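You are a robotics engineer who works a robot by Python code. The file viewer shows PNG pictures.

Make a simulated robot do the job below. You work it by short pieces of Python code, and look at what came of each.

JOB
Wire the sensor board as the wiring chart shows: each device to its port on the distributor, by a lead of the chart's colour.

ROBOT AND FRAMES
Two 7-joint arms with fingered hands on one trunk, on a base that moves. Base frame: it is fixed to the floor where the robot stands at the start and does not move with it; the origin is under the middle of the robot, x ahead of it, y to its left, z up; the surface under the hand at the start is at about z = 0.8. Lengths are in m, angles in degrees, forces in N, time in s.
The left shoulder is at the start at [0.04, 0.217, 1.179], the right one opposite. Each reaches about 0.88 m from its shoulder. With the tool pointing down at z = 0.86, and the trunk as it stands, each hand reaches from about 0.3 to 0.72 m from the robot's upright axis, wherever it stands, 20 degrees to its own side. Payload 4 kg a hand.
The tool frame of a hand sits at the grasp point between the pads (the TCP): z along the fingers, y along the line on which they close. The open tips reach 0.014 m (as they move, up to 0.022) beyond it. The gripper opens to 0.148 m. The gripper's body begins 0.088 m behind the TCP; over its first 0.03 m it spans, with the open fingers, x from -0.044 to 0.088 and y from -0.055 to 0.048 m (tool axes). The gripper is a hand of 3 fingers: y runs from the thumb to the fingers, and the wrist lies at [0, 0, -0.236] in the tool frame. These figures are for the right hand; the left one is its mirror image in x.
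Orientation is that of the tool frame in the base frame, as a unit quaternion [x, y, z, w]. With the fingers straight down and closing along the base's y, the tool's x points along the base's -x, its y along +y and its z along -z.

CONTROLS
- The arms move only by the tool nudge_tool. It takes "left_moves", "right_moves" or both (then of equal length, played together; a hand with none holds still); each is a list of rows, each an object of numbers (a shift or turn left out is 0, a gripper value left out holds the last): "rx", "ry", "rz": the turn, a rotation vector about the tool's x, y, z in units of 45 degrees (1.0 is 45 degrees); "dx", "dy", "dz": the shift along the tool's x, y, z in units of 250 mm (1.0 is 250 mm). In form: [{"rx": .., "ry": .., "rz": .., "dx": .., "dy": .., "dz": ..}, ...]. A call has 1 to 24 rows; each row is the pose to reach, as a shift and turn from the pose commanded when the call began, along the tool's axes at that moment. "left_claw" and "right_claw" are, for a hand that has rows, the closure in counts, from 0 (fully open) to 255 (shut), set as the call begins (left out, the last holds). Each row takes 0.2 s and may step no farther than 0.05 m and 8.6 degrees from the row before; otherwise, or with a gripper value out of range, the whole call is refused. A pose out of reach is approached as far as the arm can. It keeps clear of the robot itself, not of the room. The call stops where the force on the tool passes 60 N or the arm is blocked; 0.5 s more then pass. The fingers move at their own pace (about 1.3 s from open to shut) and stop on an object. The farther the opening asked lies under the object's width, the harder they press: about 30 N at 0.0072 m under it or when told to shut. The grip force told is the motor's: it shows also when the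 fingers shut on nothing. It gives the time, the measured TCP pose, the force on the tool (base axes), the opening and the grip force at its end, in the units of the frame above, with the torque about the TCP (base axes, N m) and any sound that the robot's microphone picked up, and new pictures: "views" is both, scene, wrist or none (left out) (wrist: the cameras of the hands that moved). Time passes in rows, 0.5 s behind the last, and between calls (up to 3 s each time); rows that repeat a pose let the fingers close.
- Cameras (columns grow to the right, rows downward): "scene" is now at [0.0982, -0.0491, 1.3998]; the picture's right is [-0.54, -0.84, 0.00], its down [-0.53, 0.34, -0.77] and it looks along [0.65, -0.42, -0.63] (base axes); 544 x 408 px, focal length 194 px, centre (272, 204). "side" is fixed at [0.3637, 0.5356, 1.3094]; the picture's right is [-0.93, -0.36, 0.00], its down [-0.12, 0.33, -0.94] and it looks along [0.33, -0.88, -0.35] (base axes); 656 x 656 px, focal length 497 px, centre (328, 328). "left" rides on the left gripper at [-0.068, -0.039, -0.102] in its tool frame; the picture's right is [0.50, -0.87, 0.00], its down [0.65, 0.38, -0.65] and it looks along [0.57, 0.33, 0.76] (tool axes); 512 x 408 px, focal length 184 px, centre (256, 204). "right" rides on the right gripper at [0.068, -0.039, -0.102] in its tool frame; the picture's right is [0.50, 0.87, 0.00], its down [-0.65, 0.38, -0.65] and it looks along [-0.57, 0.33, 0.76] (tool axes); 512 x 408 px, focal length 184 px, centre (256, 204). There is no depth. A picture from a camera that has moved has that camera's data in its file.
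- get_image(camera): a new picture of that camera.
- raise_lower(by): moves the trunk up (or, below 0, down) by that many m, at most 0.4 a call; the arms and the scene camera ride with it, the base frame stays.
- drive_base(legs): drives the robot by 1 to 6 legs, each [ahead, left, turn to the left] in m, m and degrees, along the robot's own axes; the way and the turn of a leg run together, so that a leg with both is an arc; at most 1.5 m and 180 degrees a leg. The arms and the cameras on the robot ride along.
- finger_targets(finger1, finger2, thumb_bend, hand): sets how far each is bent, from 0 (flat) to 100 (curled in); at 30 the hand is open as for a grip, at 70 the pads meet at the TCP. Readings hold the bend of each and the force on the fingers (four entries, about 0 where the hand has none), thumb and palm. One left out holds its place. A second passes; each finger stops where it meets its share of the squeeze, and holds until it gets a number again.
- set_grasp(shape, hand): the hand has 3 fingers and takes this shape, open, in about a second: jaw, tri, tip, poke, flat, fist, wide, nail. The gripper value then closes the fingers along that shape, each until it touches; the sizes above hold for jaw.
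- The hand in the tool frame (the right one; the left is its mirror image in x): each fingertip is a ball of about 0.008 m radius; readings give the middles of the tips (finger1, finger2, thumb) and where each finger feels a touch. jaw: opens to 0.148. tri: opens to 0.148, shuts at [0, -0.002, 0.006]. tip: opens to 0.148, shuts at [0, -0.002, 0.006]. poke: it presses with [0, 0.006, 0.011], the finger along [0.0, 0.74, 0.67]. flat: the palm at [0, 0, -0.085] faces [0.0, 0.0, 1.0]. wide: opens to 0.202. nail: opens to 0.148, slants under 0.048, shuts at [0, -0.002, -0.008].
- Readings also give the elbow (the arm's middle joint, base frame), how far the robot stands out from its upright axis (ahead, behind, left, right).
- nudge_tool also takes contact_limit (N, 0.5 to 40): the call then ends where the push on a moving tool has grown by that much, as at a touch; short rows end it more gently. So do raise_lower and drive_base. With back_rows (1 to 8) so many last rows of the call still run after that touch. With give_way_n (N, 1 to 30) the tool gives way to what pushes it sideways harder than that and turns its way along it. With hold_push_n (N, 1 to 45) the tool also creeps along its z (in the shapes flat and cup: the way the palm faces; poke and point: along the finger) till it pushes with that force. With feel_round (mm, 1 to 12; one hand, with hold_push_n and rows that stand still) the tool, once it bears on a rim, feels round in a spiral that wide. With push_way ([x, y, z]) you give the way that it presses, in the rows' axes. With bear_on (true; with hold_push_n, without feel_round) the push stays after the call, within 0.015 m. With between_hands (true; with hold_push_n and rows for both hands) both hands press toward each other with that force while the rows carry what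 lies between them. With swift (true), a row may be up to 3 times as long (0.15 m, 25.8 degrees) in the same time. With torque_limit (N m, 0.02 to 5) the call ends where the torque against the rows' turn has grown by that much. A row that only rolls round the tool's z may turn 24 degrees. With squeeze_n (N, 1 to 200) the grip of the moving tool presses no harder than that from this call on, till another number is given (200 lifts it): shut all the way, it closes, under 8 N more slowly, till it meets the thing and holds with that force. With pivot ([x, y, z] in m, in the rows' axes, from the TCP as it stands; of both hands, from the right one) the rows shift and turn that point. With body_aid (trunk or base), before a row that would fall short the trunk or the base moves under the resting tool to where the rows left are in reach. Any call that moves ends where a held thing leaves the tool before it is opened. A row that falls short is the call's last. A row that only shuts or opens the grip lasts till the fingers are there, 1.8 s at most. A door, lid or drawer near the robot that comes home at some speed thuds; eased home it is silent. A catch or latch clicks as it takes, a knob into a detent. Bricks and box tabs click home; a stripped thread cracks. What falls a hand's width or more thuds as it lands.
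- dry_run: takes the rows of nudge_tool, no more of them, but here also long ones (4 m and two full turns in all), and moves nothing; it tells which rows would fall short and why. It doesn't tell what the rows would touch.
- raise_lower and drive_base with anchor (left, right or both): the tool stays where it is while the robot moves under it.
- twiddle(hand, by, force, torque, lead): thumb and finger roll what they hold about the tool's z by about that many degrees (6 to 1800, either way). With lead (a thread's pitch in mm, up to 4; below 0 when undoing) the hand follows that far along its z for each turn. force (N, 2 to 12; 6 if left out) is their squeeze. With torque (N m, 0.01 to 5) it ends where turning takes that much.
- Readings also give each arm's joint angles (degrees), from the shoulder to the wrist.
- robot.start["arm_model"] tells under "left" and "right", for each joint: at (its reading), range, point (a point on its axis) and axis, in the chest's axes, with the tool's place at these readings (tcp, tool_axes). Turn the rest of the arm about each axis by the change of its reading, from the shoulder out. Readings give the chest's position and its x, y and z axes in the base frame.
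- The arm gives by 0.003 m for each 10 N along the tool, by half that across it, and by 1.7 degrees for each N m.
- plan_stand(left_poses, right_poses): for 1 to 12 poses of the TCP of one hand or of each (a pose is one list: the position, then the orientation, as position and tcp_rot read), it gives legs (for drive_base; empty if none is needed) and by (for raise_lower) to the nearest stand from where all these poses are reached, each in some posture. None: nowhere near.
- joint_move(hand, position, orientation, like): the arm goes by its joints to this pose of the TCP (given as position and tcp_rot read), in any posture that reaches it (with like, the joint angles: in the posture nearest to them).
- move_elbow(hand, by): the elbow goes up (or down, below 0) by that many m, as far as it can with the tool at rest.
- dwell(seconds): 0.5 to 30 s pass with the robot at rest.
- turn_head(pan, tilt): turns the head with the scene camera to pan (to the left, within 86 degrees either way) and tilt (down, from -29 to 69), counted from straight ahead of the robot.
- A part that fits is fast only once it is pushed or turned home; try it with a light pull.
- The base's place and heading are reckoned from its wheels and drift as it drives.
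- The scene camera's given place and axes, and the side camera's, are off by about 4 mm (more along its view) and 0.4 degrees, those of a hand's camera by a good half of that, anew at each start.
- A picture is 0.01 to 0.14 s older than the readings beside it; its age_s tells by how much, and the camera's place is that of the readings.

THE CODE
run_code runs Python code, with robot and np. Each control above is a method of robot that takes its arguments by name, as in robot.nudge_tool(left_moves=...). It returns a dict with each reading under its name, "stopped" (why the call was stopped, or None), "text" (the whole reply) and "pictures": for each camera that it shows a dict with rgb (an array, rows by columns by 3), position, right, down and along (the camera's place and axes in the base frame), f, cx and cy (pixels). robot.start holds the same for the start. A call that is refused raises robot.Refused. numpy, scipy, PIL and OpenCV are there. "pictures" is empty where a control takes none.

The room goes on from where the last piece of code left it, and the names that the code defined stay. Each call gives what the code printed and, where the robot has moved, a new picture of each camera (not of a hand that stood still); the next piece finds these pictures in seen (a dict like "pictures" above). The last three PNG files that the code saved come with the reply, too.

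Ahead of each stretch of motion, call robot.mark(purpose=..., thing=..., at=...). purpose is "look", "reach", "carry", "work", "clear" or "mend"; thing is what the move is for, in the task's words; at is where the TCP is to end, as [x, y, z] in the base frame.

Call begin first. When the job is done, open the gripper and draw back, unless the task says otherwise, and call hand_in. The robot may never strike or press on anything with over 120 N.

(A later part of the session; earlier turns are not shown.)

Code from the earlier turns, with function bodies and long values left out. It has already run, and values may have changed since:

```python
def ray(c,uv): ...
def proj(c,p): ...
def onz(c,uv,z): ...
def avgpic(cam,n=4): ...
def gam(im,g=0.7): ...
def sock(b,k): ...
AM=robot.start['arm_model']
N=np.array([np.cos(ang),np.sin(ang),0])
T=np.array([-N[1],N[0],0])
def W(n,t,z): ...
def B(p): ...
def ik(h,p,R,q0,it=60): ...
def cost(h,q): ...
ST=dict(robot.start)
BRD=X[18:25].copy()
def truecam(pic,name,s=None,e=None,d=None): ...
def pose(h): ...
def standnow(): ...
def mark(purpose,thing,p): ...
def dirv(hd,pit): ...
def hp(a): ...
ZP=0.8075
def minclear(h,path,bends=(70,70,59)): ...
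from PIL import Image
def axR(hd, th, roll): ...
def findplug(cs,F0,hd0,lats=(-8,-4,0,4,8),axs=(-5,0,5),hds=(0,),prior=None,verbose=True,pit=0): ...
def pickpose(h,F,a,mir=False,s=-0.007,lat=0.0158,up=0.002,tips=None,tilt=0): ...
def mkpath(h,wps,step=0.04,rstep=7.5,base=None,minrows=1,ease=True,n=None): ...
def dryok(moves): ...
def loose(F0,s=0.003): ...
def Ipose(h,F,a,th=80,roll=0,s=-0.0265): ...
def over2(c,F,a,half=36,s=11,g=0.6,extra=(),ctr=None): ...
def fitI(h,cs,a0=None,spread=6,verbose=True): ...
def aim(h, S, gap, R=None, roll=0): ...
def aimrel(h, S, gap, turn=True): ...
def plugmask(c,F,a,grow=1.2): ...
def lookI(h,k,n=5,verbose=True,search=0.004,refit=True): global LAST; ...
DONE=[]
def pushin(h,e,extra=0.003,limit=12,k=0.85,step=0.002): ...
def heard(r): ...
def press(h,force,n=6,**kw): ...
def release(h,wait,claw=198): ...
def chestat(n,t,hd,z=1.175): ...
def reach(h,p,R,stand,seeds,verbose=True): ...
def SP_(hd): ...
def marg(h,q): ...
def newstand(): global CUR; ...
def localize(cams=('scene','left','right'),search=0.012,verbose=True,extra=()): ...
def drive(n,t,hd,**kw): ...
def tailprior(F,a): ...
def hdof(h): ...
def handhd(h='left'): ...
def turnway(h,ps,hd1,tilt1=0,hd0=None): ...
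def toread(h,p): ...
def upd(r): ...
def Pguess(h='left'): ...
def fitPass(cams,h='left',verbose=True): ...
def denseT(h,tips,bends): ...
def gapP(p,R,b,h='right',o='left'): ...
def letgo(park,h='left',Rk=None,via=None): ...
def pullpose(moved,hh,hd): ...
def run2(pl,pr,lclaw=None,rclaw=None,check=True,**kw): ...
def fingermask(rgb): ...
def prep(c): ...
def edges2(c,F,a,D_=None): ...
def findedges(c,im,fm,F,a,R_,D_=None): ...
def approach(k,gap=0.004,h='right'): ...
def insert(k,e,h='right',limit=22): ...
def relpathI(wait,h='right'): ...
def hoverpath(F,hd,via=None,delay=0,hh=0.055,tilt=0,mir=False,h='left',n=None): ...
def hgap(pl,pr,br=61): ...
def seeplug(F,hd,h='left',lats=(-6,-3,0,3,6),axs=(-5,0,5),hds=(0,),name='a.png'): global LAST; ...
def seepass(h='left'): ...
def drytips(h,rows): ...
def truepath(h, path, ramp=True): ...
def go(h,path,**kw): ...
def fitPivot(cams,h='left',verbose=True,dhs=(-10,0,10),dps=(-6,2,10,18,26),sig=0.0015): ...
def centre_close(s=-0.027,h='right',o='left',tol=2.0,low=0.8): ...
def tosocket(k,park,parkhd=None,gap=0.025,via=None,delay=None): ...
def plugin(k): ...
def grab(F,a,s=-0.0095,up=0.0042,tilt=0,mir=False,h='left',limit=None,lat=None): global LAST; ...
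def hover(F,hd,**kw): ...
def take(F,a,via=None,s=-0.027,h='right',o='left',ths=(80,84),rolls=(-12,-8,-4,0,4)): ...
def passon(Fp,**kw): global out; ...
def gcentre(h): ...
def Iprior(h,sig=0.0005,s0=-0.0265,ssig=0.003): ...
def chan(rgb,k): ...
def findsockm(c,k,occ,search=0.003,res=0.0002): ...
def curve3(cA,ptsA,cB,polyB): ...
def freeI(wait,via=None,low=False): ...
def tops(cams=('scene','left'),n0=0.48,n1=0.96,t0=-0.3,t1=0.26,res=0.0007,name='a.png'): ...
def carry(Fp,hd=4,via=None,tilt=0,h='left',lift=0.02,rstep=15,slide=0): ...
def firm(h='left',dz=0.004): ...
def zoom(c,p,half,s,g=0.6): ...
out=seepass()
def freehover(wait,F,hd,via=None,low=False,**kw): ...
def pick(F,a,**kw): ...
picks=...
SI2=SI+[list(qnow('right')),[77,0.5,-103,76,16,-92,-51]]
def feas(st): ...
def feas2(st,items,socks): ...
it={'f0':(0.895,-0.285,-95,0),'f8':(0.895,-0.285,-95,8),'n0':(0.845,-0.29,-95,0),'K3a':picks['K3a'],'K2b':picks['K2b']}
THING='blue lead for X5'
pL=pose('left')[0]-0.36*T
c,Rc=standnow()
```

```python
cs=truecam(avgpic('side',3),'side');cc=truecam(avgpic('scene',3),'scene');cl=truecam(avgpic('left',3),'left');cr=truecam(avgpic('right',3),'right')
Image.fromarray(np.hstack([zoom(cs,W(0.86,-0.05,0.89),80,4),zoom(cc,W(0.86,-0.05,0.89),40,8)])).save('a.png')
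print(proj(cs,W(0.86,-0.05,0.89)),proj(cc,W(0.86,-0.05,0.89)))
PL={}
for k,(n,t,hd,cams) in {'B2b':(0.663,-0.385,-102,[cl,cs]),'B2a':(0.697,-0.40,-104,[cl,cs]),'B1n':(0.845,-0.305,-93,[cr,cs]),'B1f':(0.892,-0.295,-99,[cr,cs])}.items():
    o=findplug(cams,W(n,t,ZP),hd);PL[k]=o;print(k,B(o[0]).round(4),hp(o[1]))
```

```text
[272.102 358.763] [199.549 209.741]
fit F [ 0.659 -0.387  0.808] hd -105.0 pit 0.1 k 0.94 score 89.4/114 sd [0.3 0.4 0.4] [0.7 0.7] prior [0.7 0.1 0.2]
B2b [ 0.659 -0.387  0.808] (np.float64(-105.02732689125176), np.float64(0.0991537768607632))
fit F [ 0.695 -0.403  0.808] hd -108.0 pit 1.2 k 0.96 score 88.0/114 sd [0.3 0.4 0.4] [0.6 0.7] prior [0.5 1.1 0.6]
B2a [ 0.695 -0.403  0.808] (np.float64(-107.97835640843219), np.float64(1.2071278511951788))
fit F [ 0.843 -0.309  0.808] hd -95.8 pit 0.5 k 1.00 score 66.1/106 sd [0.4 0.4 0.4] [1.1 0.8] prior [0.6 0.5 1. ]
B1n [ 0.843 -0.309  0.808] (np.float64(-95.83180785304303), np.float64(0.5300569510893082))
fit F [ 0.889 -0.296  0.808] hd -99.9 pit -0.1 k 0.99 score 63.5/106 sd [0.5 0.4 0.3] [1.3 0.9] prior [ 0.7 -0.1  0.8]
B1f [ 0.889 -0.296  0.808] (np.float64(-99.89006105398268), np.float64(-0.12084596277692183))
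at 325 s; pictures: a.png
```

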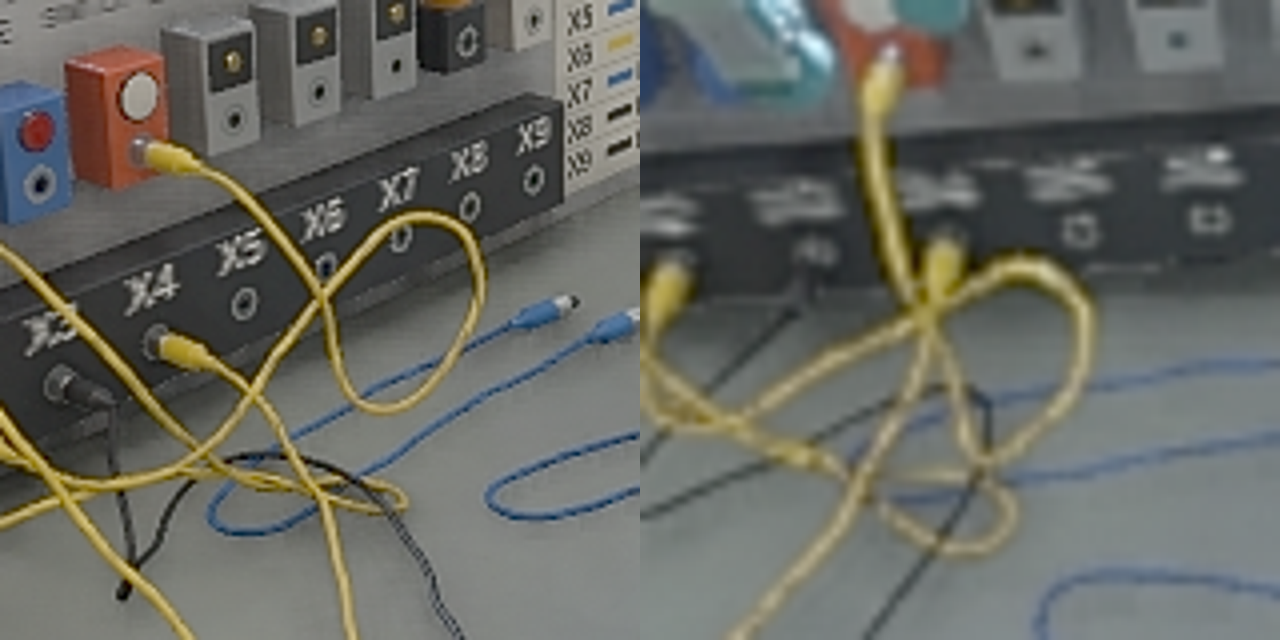

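```python
sp=[(200,168),(260,220),(318,295),(335,370),(370,408),(420,395),(470,335),(480,270),(460,225),(425,215),(380,235),(318,295),(260,380),(210,450)]
sp=[(192+x/4,278+y/4) for x,y in sp]
pc=[(235,110),(245,210),(280,295),(310,380),(340,465),(380,445),(430,390),(450,320),(420,280),(385,265),(330,290),(280,315),(200,360),(100,420)]
pc=[(159+x/8,169+y/8) for x,y in pc]
curve3(cs,sp[:5],cc,pc[:6]);curve3(cs,sp[4:10],cc,pc[3:11]);curve3(cs,sp[9:],cc,pc[8:])
print(B(sock(BRD,'X5')))
Image.fromarray(np.hstack([zoom(cl,W(0.84,-0.06,0.87),60,5),zoom(cr,W(0.84,-0.06,0.87),40,7)[:560].repeat(1,0) if False else np.pad(zoom(cr,W(0.84,-0.06,0.87),40,7),((0,40),(0,0),(0,0)))])).save('a.png')
```

```text
(242.0, 320.0) [0.683 0.181 1.078] 131.9
(257.0, 333.0) [0.665 0.171 1.06 ] 128.3
(271.5, 351.75) [0.645 0.165 1.035] 127.1
(275.75, 370.5) [0.634 0.169 1.011] 129.0
(284.5, 380.0) [0.621 0.165 0.999] 129.7
(284.5, 380.0) [0.621 0.165 0.999] 129.8
(297.0, 376.75) [0.609 0.152 1.002] 128.5
(309.5, 361.75) [0.602 0.134 1.021] 126.1
(312.0, 345.5) [0.605 0.124 1.042] 124.7
(307.0, 334.25) [0.614 0.124 1.056] 124.9
(298.25, 331.75) [0.624 0.131 1.06 ] 126.0
(298.25, 331.75) [0.624 0.131 1.06 ] 99.3
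(287.0, 336.75) [0.634 0.144 1.054] 100.8
(271.5, 351.75) [0.645 0.165 1.035] 103.0
(257.0, 373.0) [0.651 0.188 1.009] 105.9
(244.5, 390.5) [0.656 0.209 0.989] 109.2
[ 0.959 -0.089  0.861]
at 325 s; pictures: a.png
```

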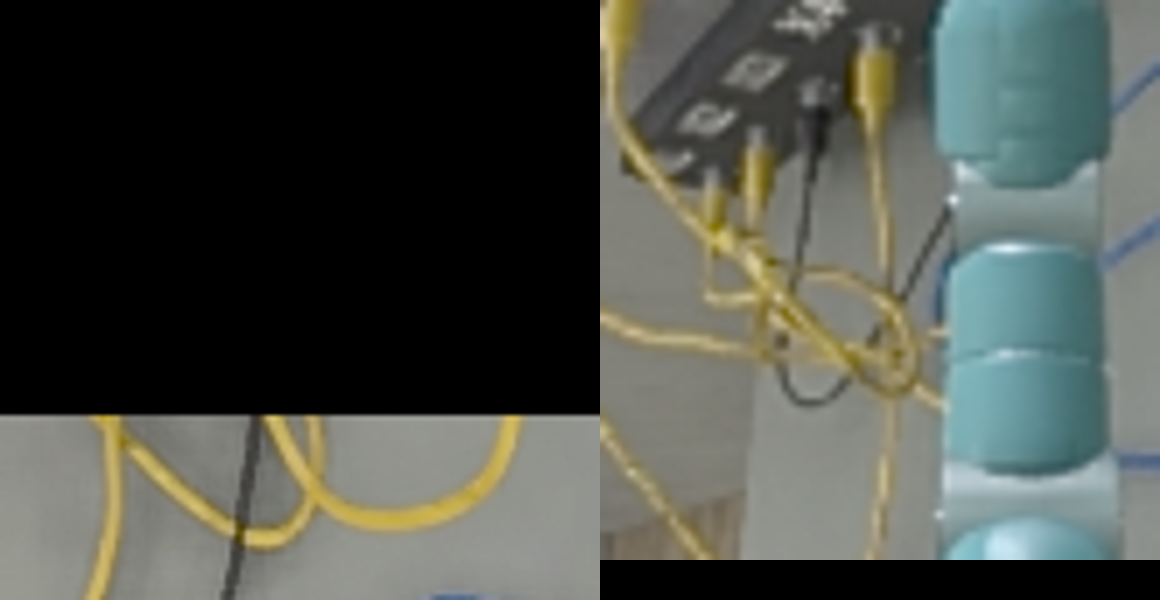

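```python
def curve3(cA,ptsA,cB,polyB,Lmax=1.4):
    polyB=np.array(polyB,float);s=np.r_[0,np.cumsum(np.linalg.norm(np.diff(polyB,axis=0),axis=1))];u=np.linspace(0,s[-1],200);Q=np.c_[np.interp(u,s,polyB[:,0]),np.interp(u,s,polyB[:,1])]
    for uv in ptsA:
        o,d=ray(cA,uv);L_=np.linspace(0.05,Lmax,1300);P_=o+L_[:,None]*d;ok=(P_-cB['position'])@cB['along']>0.02
        D=np.linalg.norm(proj(cB,P_)[:,None]-Q[None],axis=2).min(1);D[~ok|(P_[:,2]<0.797)]=1e3;i=D.argmin();print(uv,B(P_[i]),round(D[i],1))
curve3(cs,sp[:5],cc,pc[:6]);curve3(cs,sp[4:10],cc,pc[3:11]);curve3(cs,sp[9:],cc,pc[8:])
```

```text
(242.0, 320.0) [ 0.915 -0.024  0.97 ] 0.1
(257.0, 333.0) [ 0.877 -0.028  0.95 ] 0.1
(271.5, 351.75) [ 0.85  -0.039  0.912] 0.1
(275.75, 370.5) [ 0.843 -0.042  0.871] 0.1
(284.5, 380.0) [ 0.825 -0.049  0.852] 0.1
(284.5, 380.0) [ 0.85  -0.074  0.835] 0.0
(297.0, 376.75) [ 0.799 -0.058  0.864] 0.1
(309.5, 361.75) [ 0.773 -0.067  0.902] 0.1
(312.0, 345.5) [ 0.802 -0.11   0.915] 0.0
(307.0, 334.25) [ 0.817 -0.112  0.936] 0.1
(298.25, 331.75) [ 0.83  -0.099  0.942] 0.1
(298.25, 331.75) [ 0.806 -0.073  0.956] 0.0
(287.0, 336.75) [ 0.848 -0.084  0.931] 0.0
(271.5, 351.75) [ 0.895 -0.084  0.885] 0.1
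(257.0, 373.0) [0.841 0.012 0.887] 0.1
(244.5, 390.5) [0.837 0.05  0.865] 0.3
at 325 s; pictures: none, as the robot has not moved
```

```python
def aside(wait,F,hd,via=None,**kw):
    pr=truepath('right',mkpath('right',(via or [])+[wait],step=0.046))
    if pr is None:return None
    pl0,pg,sw=hoverpath(F,hd,**kw)
    for delay in range(0,25-len(pl0)):
        pl=[pose('left')]*delay+pl0
        g=min(hgap(pl,pr),hgap(pl[1:],pr),hgap(pl,pr[1:]))
        if g>50:break
    else:print('no gap',g);return None
    print('delay',delay,len(pl),len(pr),g,minclear('left',pl0));mark('reach',THING,pg)
    r=run2(pl,pr,**({'swift':True} if sw else {}))
    if r:print(heard(r))
    return r
F,a=PL['B2b']
r=aside((W(0.76,-0.62,1.02),axR(5,80,0)),F,hp(a)[0])
if r and not r['stopped']:F1,a1=seeplug(F,hp(a)[0],lats=(-3,0,3),axs=(-3,0,3))
```

```text
cmd corr [ 0.1 -1.6  0.2]
delay 0 11 7 130 {'dist': 241.9, 'dev': 222.5, 'plate': 242.1, 'table': 65.7}
t 328.5 stop: None | left B [ 0.674 -0.378  0.871] F [-0.1  0.6 -0.3] Tq [0.   0.03 0.01] w 0.0238 gf 0.2 bend [69.0, 69.0, 57.0] ff [0.0, 0.0, 0.0, 0.0, 0.0, 0.1]
   tips [[-0.0093, 0.0055, 0.0049], [0.008, 0.0051, 0.0064], [0.0003, -0.0322, 0.0063]] q [99.3, -15.1, -113.9, 69.5, -95.1, 81.8, -138.8]
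t 328.5 stop: None | right B [ 0.761 -0.62   1.02 ] F [ 0.2 -0.8 -0.1] Tq [ 0.02 -0.02  0.01] w 0.0341 gf 0.0 bend [61.0, 61.0, 61.0] ff [0.0, 0.0, 0.0, 0.0, 0.1, 0.0]
   tips [[0.0214, 0.013, 0.0062], [-0.0216, 0.0121, 0.0066], [0.0001, -0.024, 0.0056]] q [81.0, 84.8, -99.5, 125.7, -3.2, -42.4, -68.3]
[]
fit F [ 659.  -385.3  807.1] hd -106.4 pit 0.1 score 39.5/68 sd [0.3 0.2 0.7] [0.4 1. ] prior [-0.5  0.1]
at 328 s; pictures: scene, right, left, side, a.png
```

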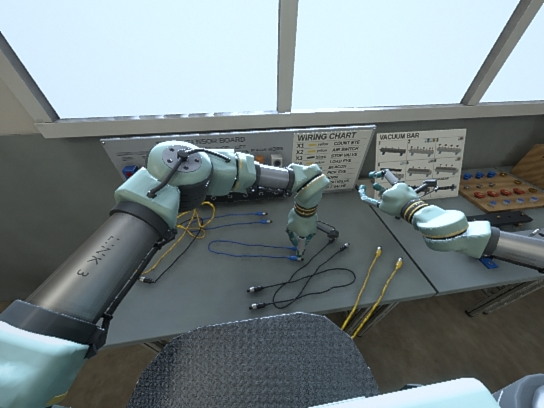

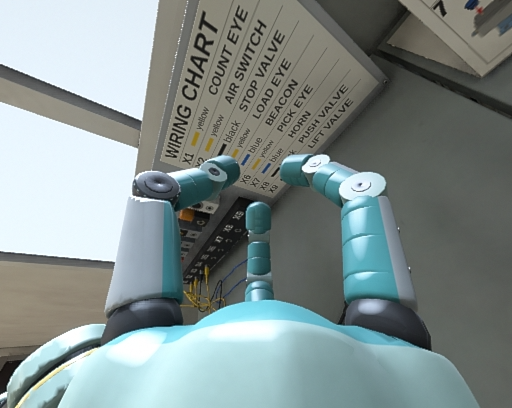

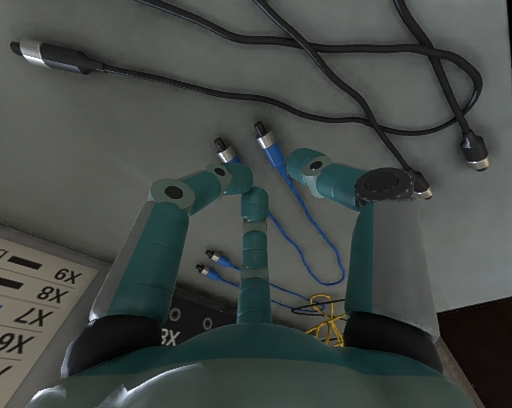

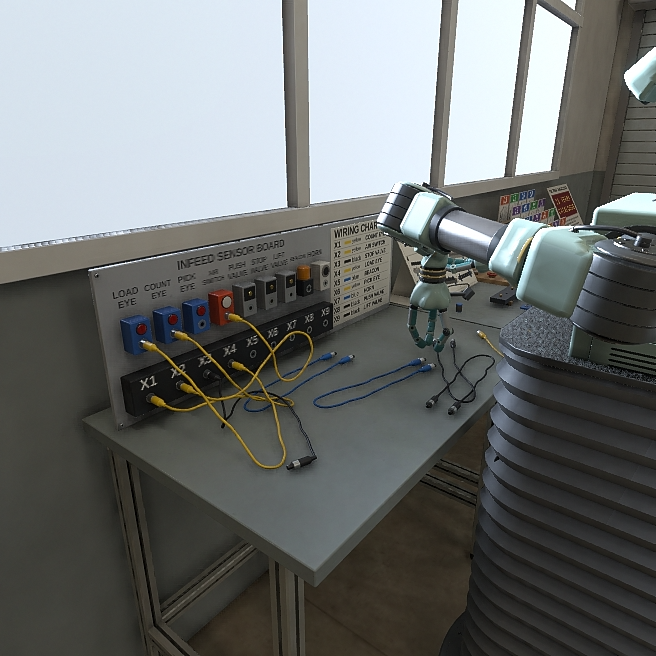

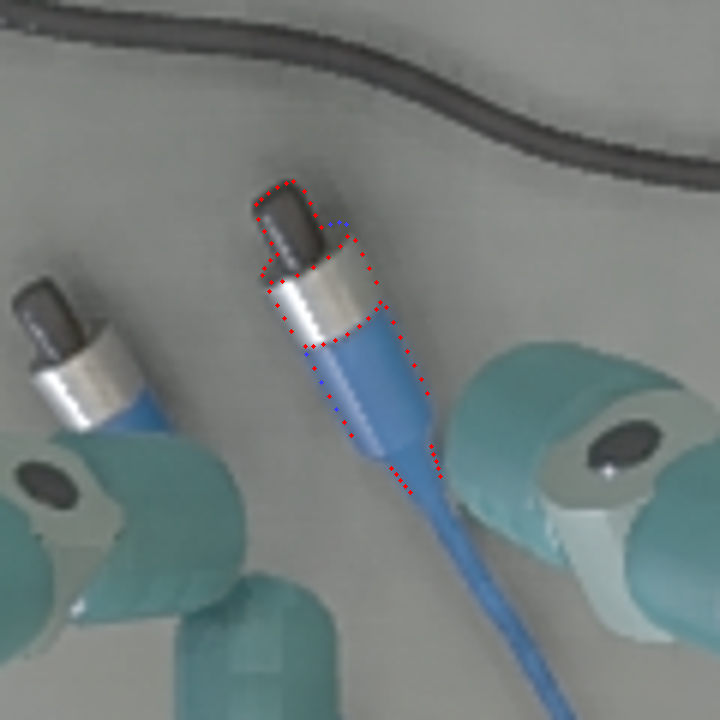

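```python
ok=pick(F1,a1,up=0.0046)
```

```text
cmd corr [0.1 0.7 0.2]
t 329.9 stop: None | left B [ 0.673 -0.38   0.818] F [-0.8 -0.5  0.3] Tq [ 0.    0.03 -0.06] w 0.0238 gf 0.0 bend [69.0, 69.0, 57.0] ff [0.0, 0.0, 0.0, 0.0, 0.0, 0.1]
   tips [[-0.0093, 0.0055, 0.0049], [0.008, 0.0051, 0.0064], [0.0003, -0.0322, 0.0063]] q [93.3, -15.9, -116.7, 67.1, -97.2, 77.5, -139.0]
t 331.2 stop: None | left B [ 0.673 -0.38   0.818] F [ 0.   1.2 -0.4] Tq [-0.02  0.   -0.01] w 0.0129 gf 6.2 bend [68.0, 68.0, 66.0] ff [3.2, 3.0, 0.0, 0.1, 6.8, 0.0]
   tips [[-0.0092, 0.0077, 0.0052], [0.0075, 0.0066, 0.0057], [-0.0002, -0.0185, 0.0078]] q [93.3, -15.9, -116.7, 67.0, -97.2, 77.5, -139.0]
[[-0.0089, 0.0012, 0.0089], [0.008, 0.0018, 0.0091], [0.0005, -0.0146, 0.0081]]
pick True
at 331 s; pictures: scene, left, side, b.png
```

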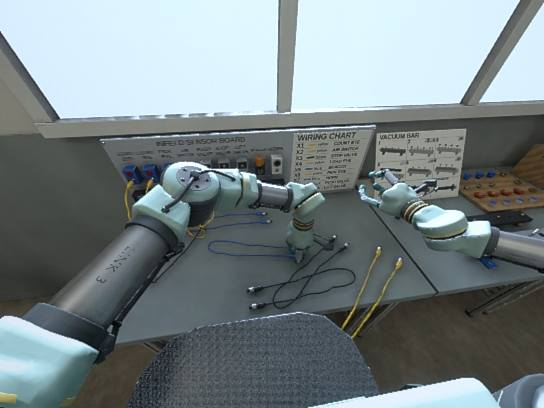

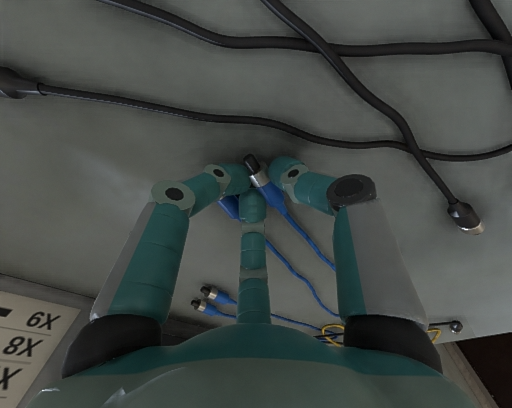

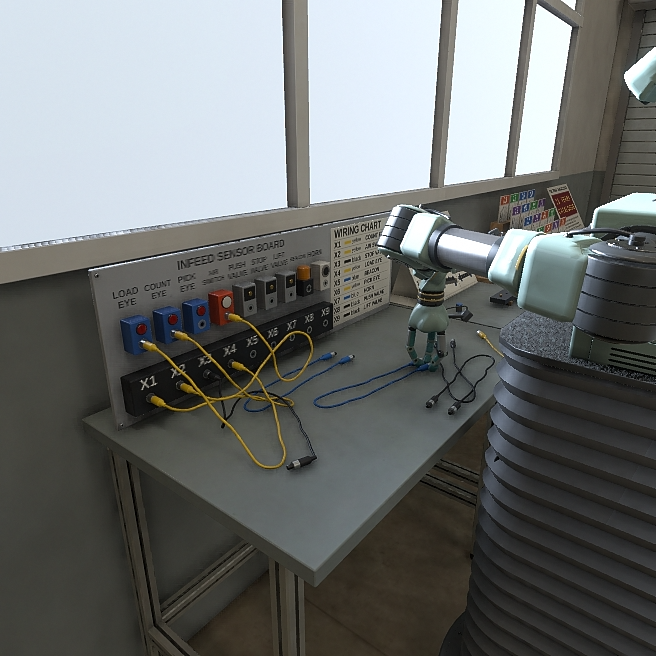

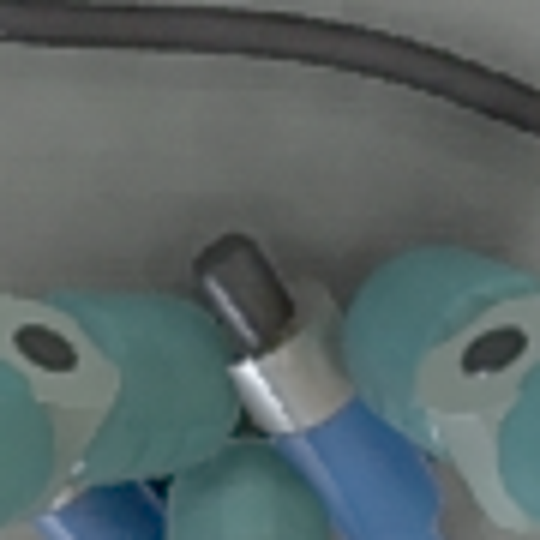

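```python
ok=passon(W(0.78,-0.25,0.93));print(ok)
```

```text
rows 11 hand gap 119 {'dist': 154.9, 'dev': 90.5, 'plate': 128.4, 'table': 15.4}
cmd corr [0.8 0.7 0.9]
t 334.0 stop: None | left B [ 0.771 -0.245  0.939] F [ 0.8 -0.3 -0.7] Tq [ 0.02 -0.03  0.  ] w 0.0123 gf 7.4 bend [68.0, 69.0, 66.0] ff [4.0, 3.6, 0.0, 0.0, 8.2, 0.0]
   tips [[-0.0092, 0.0077, 0.0052], [0.0075, 0.0066, 0.0057], [-0.0002, -0.0185, 0.0078]] q [105.1, 1.2, -114.2, 67.2, -92.7, 89.4, -52.5]
[[-0.0091, 0.001, 0.0089], [0.0083, 0.001, 0.0079], [-0.0007, -0.0139, 0.0091]] []
fit F [ 781.9 -249.6  930.6] hd 3.2 pit 1.0 score 35.6/68 sd [0.4 0.4 0.9] [0.4 1.1] prior [-0.1 -0.2  0.9 -0.8]
[[-1.4, 14.0, 4.2], [-18.1, 12.7, 4.0], [-10.2, -12.3, 1.6]]
th,roll (80, 0) rows 14 gap 3.2 (np.float64(-1.5), 42, 42)
right hand would fall short: row 4, 5, 6, 7, 8 (row 4: joint 4 at its end (1 is at the shoulder); short by 0.007 m and 0.0 degrees; another posture of the arm reaches the last pose; with body_aid the robot looks for a place from which the rows are in reach)
right fingertips at the last pose, as now bent (base frame): [[0.644, -0.491, 0.913], [0.655, -0.45, 0.914], [0.654, -0.471, 0.95]]
NOT RUN
False
at 334 s; pictures: scene, left, side, c.png
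```

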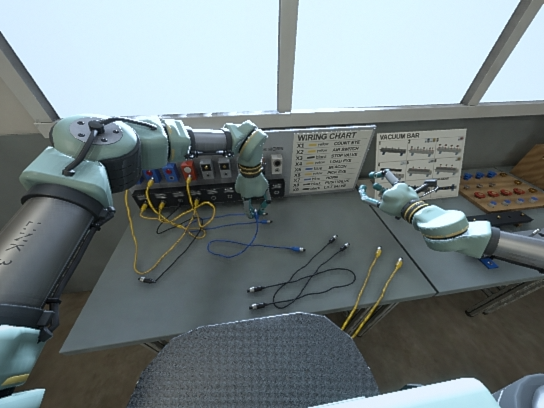

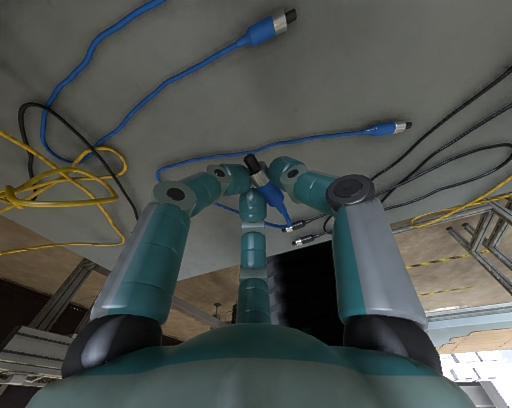

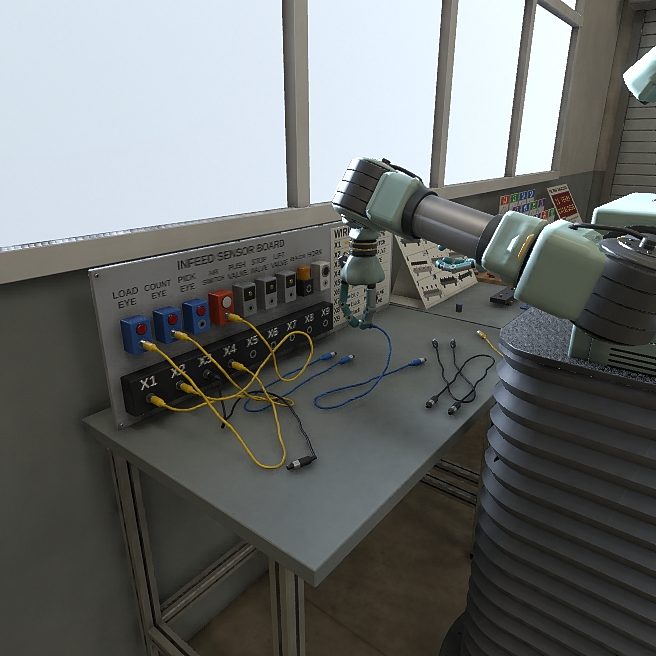

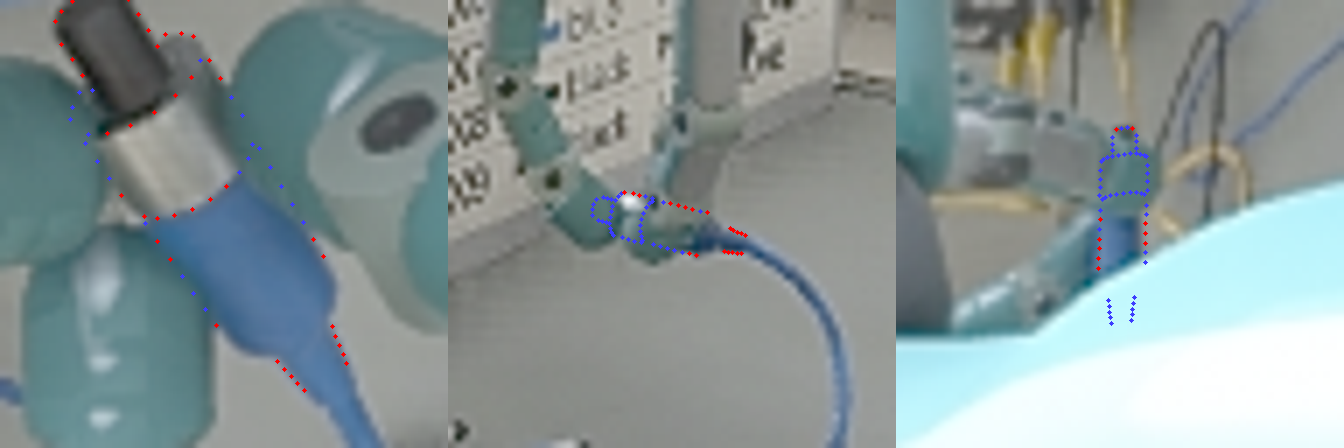

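```python
R3=axR(3,80,0)
ok=take(*out,via=[(W(0.765,-0.46,0.985),R3),(W(0.715,-0.32,0.955),R3)]);print(ok)
```

```text
th,roll (80, 0) rows 14 gap 3.2 (np.float64(-1.5), 42, 42)
cmd corr [-0.4  0.1  2.8]
t 337.2 stop: None | right B [ 0.749 -0.25   0.93 ] F [-0.3  0.   0.2] Tq [ 0.05  0.01 -0.02] w 0.0341 gf 0.1 bend [61.0, 61.0, 61.0] ff [0.0, 0.1, 0.0, 0.1, 0.0, 0.0]
   tips [[0.0214, 0.013, 0.0062], [-0.0216, 0.0121, 0.0066], [0.0001, -0.024, 0.0056]] q [59.7, 21.0, -96.8, 122.8, 17.7, -125.1, -46.4]
fit F [ 780.9 -250.   931.2] hd 2.6 pit 0.7 score 32.0/72 sd [1.1 0.5 0.5] [1.  0.7] prior [-0.  -0.2 -0.2 -0.6]
[[-27.0, -20.7, -13.5], [-26.5, 22.3, -13.1], [-22.4, 0.9, 23.0]] mean [-25.3   0.8  -0.4]
t 339.1 stop: None | right B [ 0.749 -0.25   0.93 ] F [0.4 2.1 0.2] Tq [-0.05 -0.02  0.02] w 0.0106 gf 19.7 bend [68.0, 67.0, 67.0] ff [15.3, 15.7, 0.1, 0.0, 16.8, 0.1]
   tips [[0.0111, 0.0057, 0.0053], [-0.0109, 0.007, 0.0063], [0.0001, -0.0124, 0.0047]] q [59.7, 21.0, -96.9, 122.8, 17.8, -125.0, -46.5]
[[0.006, 0.0036, 0.005], [-0.008, 0.004, 0.0059], [-0.0002, -0.0069, 0.0057]]
t 339.1 stop: None | left B [ 0.771 -0.245  0.939] F [-0.3 -1.3  0.5] Tq [-0.01  0.01  0.01] w 0.0122 gf 9.2 bend [68.0, 69.0, 67.0] ff [3.8, 5.8, 0.0, 0.1, 7.9, 0.0]
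   tips [[-0.0085, 0.0067, 0.0072], [0.007, 0.0058, 0.0061], [-0.0002, -0.0185, 0.0078]] q [105.2, 1.0, -114.1, 67.3, -92.7, 89.4, -52.5]
tip radii [12.5 13.  12.4]
True
at 339 s; pictures: scene, right, side, a.png
```

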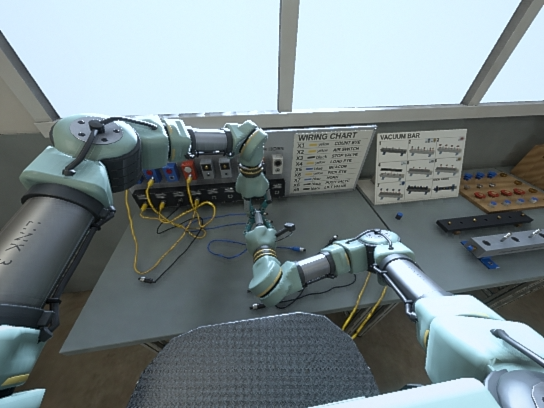

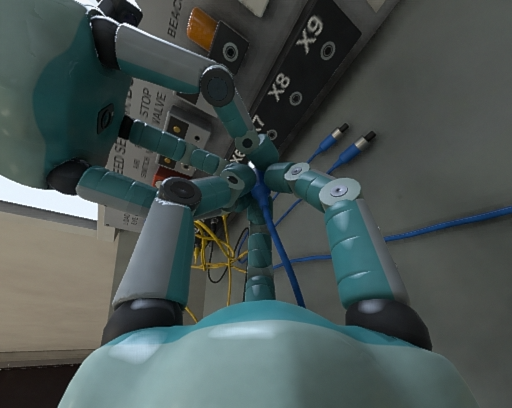

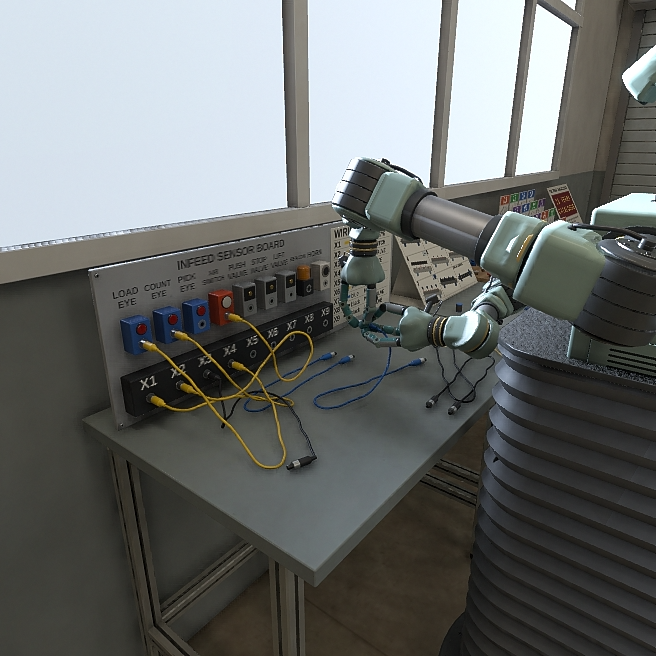

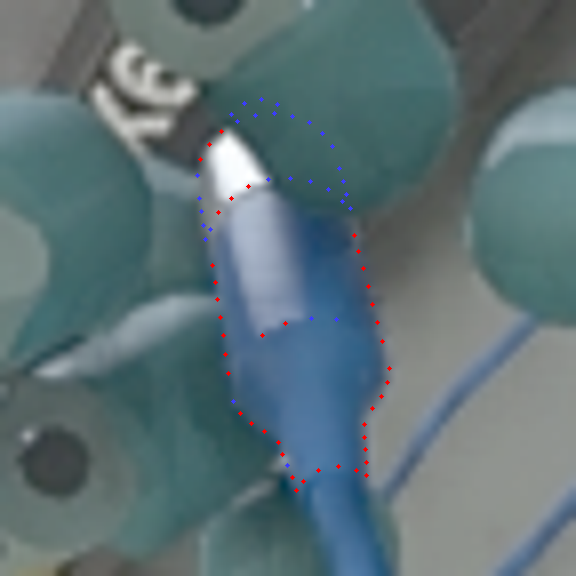

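```python
Rr=pose('right')[1]
e=tosocket('X5',W(0.72,-0.16,1.11),parkhd=-35,via=[(W(0.845,-0.19,0.895),Rr)]);print(e)
```

```text
t 341.7 stop: stopped in row 3 (left hand): the held thing left the tool; the commanded pose is now the measured one | left B [ 0.778 -0.242  0.95 ] F [-0.2 -0.4  0.7] Tq [ 0.02  0.02 -0.02] w 0.0245 gf 0.0 bend [69.0, 69.0, 57.0] ff [0.0, 0.1, 0.0, 0.0, 0.0, 0.1]
   tips [[-0.0083, 0.0052, 0.0057], [0.0088, 0.0036, 0.0058], [-0.0008, -0.0333, 0.0056]] q [106.0, 0.6, -114.2, 65.1, -92.0, 91.0, -55.0]
fit F [ 780.7 -249.9  929. ] hd 0.8 pit -0.0 score 32.8/72 sd [0.6 0.2 0.3] [0.5 0.5] prior [-0.6 -1.   0.3]
  in tool: F [ 1.2 -2.3 31. ] a [ 0.034 -0.13   0.991] tip [ 1.6 -3.6 40.5]
cmd corr [-0.7  1.1  0.1]
delay 3 gap 31 {'dist': 49.9, 'dev': 86.7, 'plate': 85.9, 'table': 32.7}
t 345.5 stop: None | left B [ 0.72  -0.16   1.111] F [ 0.8 -0.3  0. ] Tq [ 0.01 -0.04  0.03] w 0.0233 gf 0.1 bend [69.0, 69.0, 57.0] ff [0.0, 0.0, 0.0, 0.0, 0.1, 0.0]
   tips [[-0.0083, 0.0052, 0.0057], [0.0088, 0.0036, 0.0058], [-0.0004, -0.0319, 0.0058]] q [125.1, 15.1, -110.8, 82.1, -87.9, 103.6, -97.7]
t 345.5 stop: None | right B [ 0.894 -0.089  0.864] F [ 0.2 -0.4 -0.3] Tq [0.05 0.03 0.  ] w 0.0116 gf 24.9 bend [68.0, 68.0, 67.0] ff [23.7, 24.7, 0.1, 0.1, 23.7, 0.0]
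   tips [[0.0111, 0.0057, 0.0053], [-0.0109, 0.0068, 0.0049], [0.0002, -0.0111, 0.0052]] q [66.1, -10.4, -106.3, 60.2, 10.9, -87.0, -45.3]
fit F [925.  -89.2 860.5] hd 1.9 pit -1.4 score 21.7/72 sd [0.7 0.3 0.4] [0.7 0.6] prior [-0.4 -0.7  0.5]
  in tool: F [ 0.3 -1.8 30.7] a [ 0.001 -0.104  0.995] tip [ 0.3 -2.8 40.3]
anchor X5(0.95 0.6 -1.4) X6(0.97 0.4 -1.6) shift [ 0.5 -0.4  1.2]
tip-socket [-23.7  -0.2   0.7] hd,pit [ 1.9 -1.4]
[-23.685  -0.175   0.698]
at 345 s; pictures: scene, right, left, side, c.png, b.png
```

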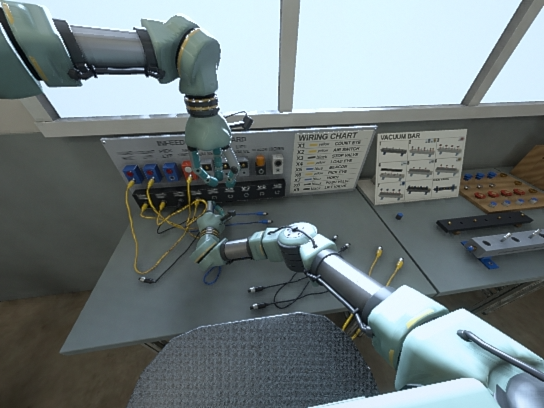

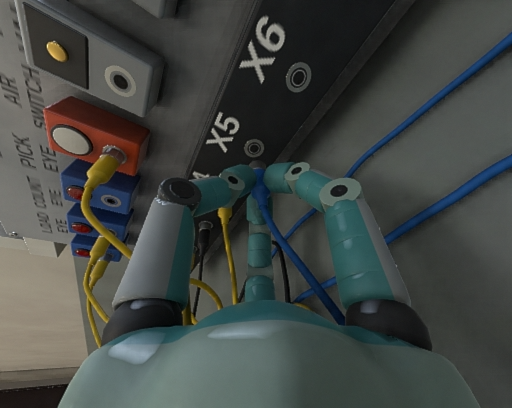

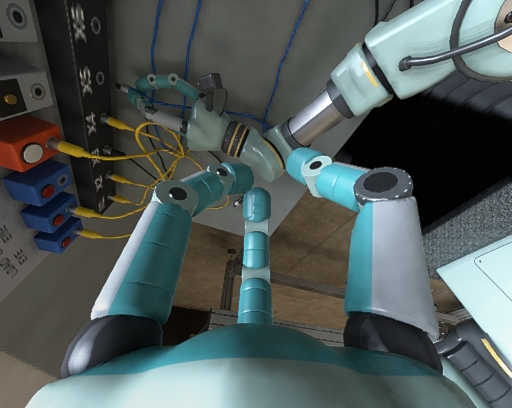

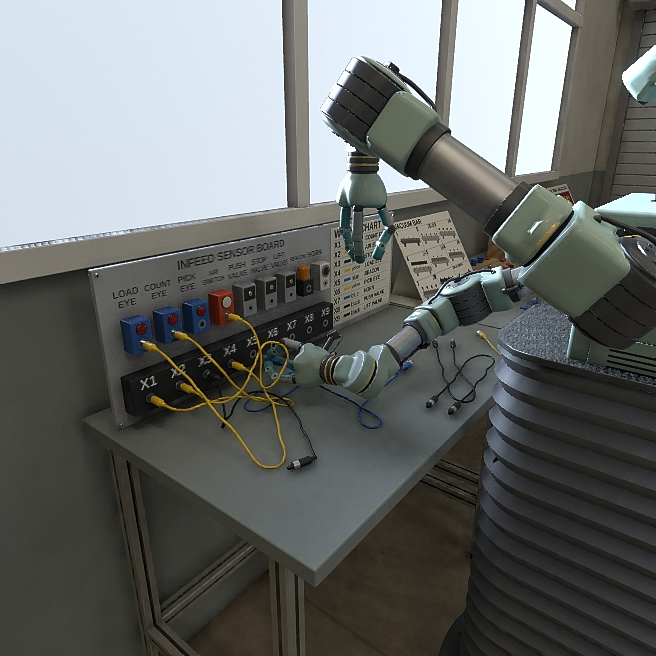

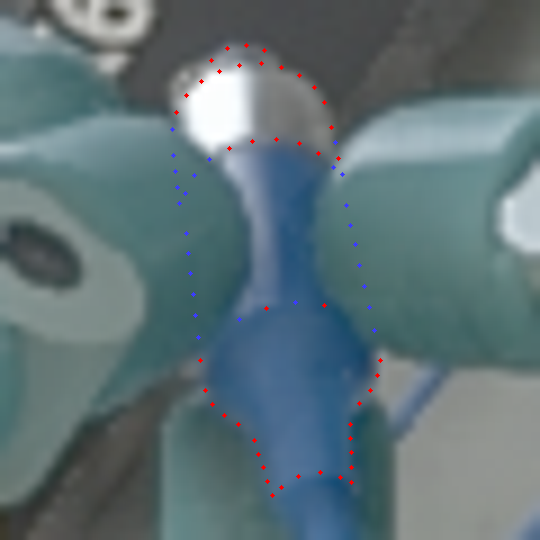

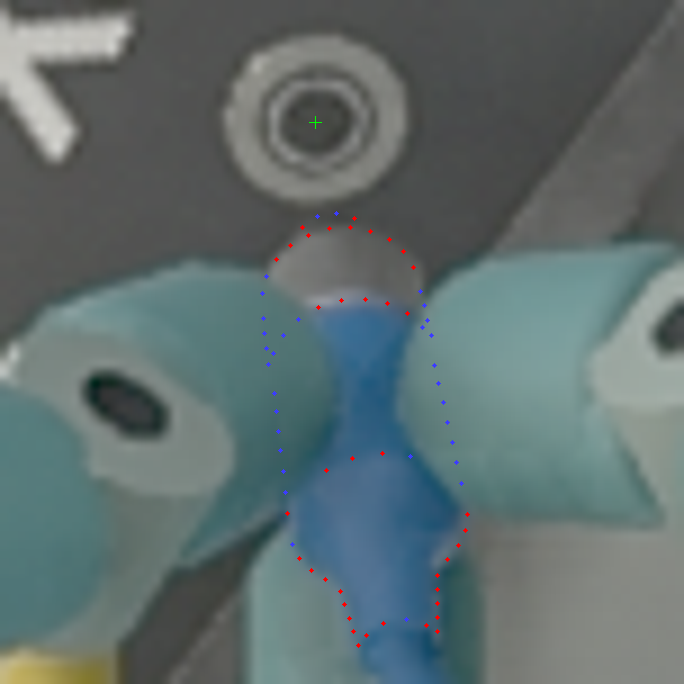

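```python
ok=plugin('X5');print(ok,DONE)
```

```text
t 346.7 stop: None | right B [ 0.914 -0.088  0.86 ] F [-0.2  0.2  0.1] Tq [-0.01 -0.01  0.01] w 0.0116 gf 25.3 bend [68.0, 68.0, 67.0] ff [23.6, 24.6, 0.1, 0.0, 23.6, 0.1]
   tips [[0.0111, 0.0057, 0.0053], [-0.0109, 0.0068, 0.0049], [0.0002, -0.0111, 0.0052]] q [65.5, -14.6, -107.3, 49.3, 9.0, -82.3, -44.4]
anchor X5(0.87 2.0 -0.2) X6(0.95 1.8 -0.2) PICK(0.95 3.0 0.6) shift [ 0.8 -1.6 -0.1]
tip-socket [-4.4 -0.1 -1.1] hd,pit [-0.2 -0.1]
t 349.0 stop: None | right B [ 0.928 -0.086  0.861] F [-21.2  -4.5   1.8] Tq [-0.04 -0.01 -0.06] w 0.0119 gf 25.0 bend [68.0, 68.0, 67.0] ff [28.6, 25.6, 0.0, 0.0, 28.2, 0.1]
   tips [[0.0111, 0.0057, 0.0053], [-0.0109, 0.0068, 0.0049], [0.0002, -0.0111, 0.0052]] q [65.7, -17.6, -108.8, 40.7, 7.8, -75.0, -45.3]
['heard: snap']
anchor X5(0.84 2.0 0.6) X6(0.94 2.2 -0.2) PICK(0.95 1.8 0.0) shift [-0.3 -2.1 -0.4]
tip-socket [10.6  1.  -0.6] hd,pit [-0.3 -0.1]
True ['X1', 'X3', 'X4', 'COUNT', 'X2', 'AIR', 'LOAD', 'X5']
at 349 s; pictures: scene, right, side, a.png, b.png
```

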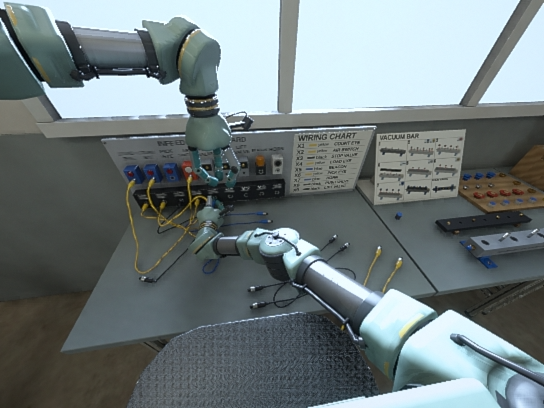

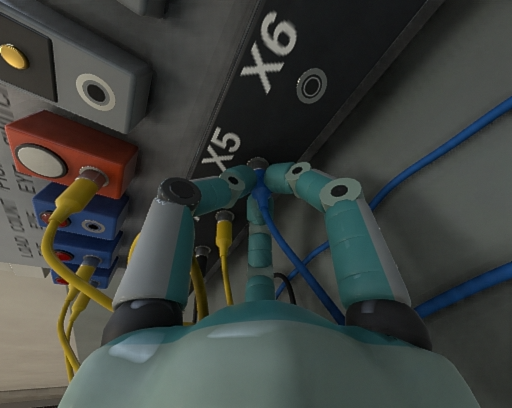

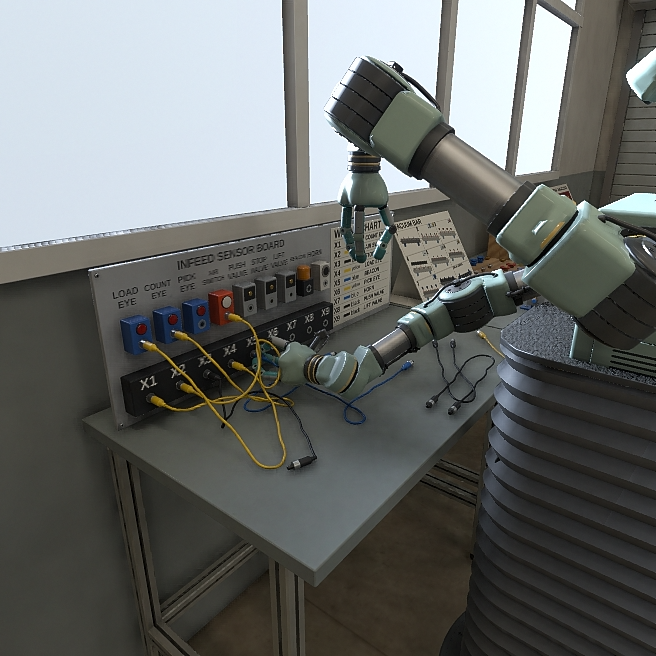

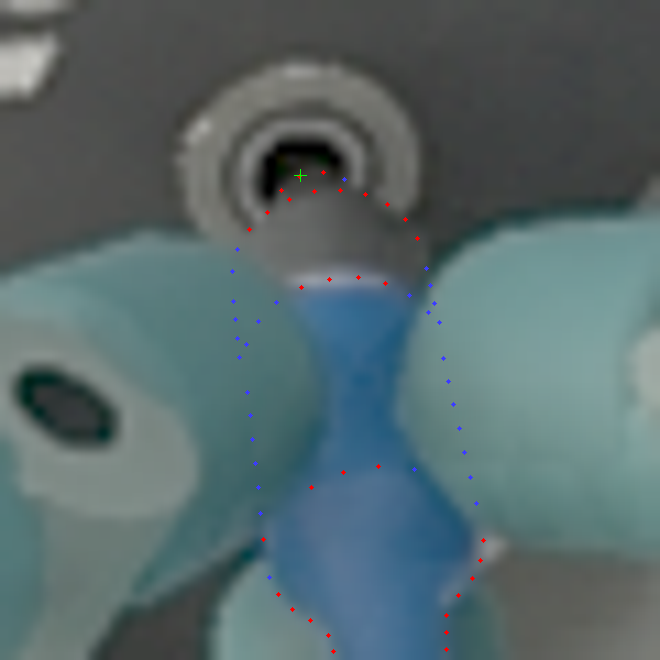

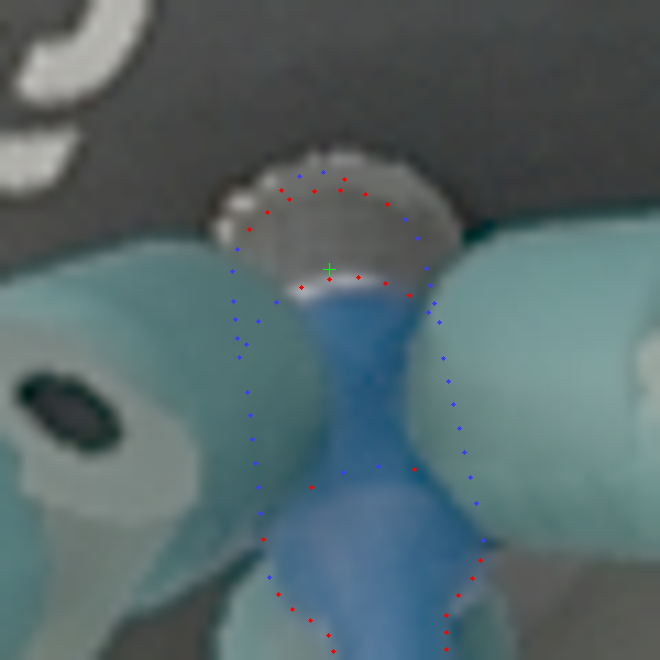

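```python
it={'f':(0.889,-0.296,-90,0),'n':(0.843,-0.309,-92,0),'K3a':(0.728,-0.535,-58,0),'K2b':picks['K2b'],'K2a':picks['K2a']}
for tb in (-0.27,-0.30,-0.33):
    for hd in (-9,-12,-15):feas2((0.215,tb,hd,1.14),it,['X7','X8','X9','HORN'])
```

```text
(0.215, -0.27, -9, 1.14) f:--(0.656) n:11(0.619) K3a:--(0.644) K2b:6(0.299) K2a:13(0.333) X7:13 X8:23 X9:32 HORN:35
(0.215, -0.27, -12, 1.14) f:--(0.645) n:16(0.608) K3a:3(0.633) K2b:3(0.288) K2a:11(0.322) X7:9 X8:19 X9:29 HORN:31
(0.215, -0.27, -15, 1.14) f:4(0.633) n:20(0.596) K3a:9(0.622) K2b:1(0.277) K2a:8(0.311) X7:5 X8:16 X9:25 HORN:27
(0.215, -0.3, -9, 1.14) f:--(0.647) n:13(0.608) K3a:6(0.623) K2b:2(0.282) K2a:10(0.318) X7:8 X8:19 X9:28 HORN:31
(0.215, -0.3, -12, 1.14) f:0(0.635) n:17(0.597) K3a:11(0.612) K2b:0(0.271) K2a:7(0.307) X7:3 X8:15 X9:25 HORN:27
(0.215, -0.3, -15, 1.14) f:6(0.623) n:20(0.585) K3a:16(0.601) K2b:--(0.260) K2a:5(0.296) X7:-- X8:11 X9:21 HORN:23
(0.215, -0.33, -9, 1.14) f:--(0.638) n:14(0.598) K3a:13(0.602) K2b:--(0.267) K2a:7(0.306) X7:1 X8:14 X9:24 HORN:27
(0.215, -0.33, -12, 1.14) f:2(0.627) n:17(0.587) K3a:17(0.591) K2b:--(0.256) K2a:5(0.295) X7:-- X8:10 X9:20 HORN:23
(0.215, -0.33, -15, 1.14) f:7(0.615) n:20(0.575) K3a:22(0.580) K2b:--(0.246) K2a:3(0.284) X7:-- X8:6 X9:16 HORN:19
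at 349 s; pictures: none, as the robot has not moved
```

```python
cs=truecam(avgpic('side',3),'side');cc=truecam(avgpic('scene',3),'scene')
c,Rc=standnow();print(B(c))
Image.fromarray(np.array(Image.fromarray(gam(cc['rgb'],0.6)).crop((100,280,420,408)).resize((1280,512),Image.BICUBIC))).save('a.png')
Image.fromarray(np.array(Image.fromarray(gam(cs['rgb'],0.5)).crop((400,270,656,656)).resize((768,1158),Image.BICUBIC))).save('b.png')
for z in (0.88,0.92,0.96,1.0):
    o=[]
    for uv in [(128,405),(138,375),(160,350),(195,328),(240,317),(300,312),(325,318),(350,340),(368,368),(377,390)]:
        p=onz(cc,uv,z);q=Rc.T@(p-c)+[0.0087,0,0];o.append('%.0f:%.3f'%(np.degrees(np.arctan2(q[1],q[0])),np.hypot(q[0],q[1])))
    print(z,' '.join(o),proj(cs,onz(cc,(195,328),z)).round(0),proj(cs,onz(cc,(138,375),z)).round(0))
```

```text
[ 0.211 -0.216  1.154]
0.88 54:0.284 48:0.307 39:0.311 26:0.302 7:0.283 -22:0.293 -33:0.300 -45:0.286 -55:0.265 -61:0.249 [453. 415.] [466. 457.]
0.92 53:0.265 47:0.287 38:0.292 25:0.285 6:0.268 -21:0.278 -32:0.283 -44:0.270 -53:0.250 -59:0.234 [465. 394.] [480. 429.]
0.96 51:0.247 45:0.268 37:0.273 24:0.268 6:0.254 -21:0.263 -31:0.267 -43:0.254 -52:0.235 -57:0.220 [478. 372.] [493. 401.]
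1.0 49:0.229 43:0.248 35:0.255 23:0.251 5:0.240 -20:0.248 -30:0.251 -41:0.238 -50:0.220 -55:0.206 [492. 349.] [507. 373.]
at 349 s; pictures: a.png, b.png
```

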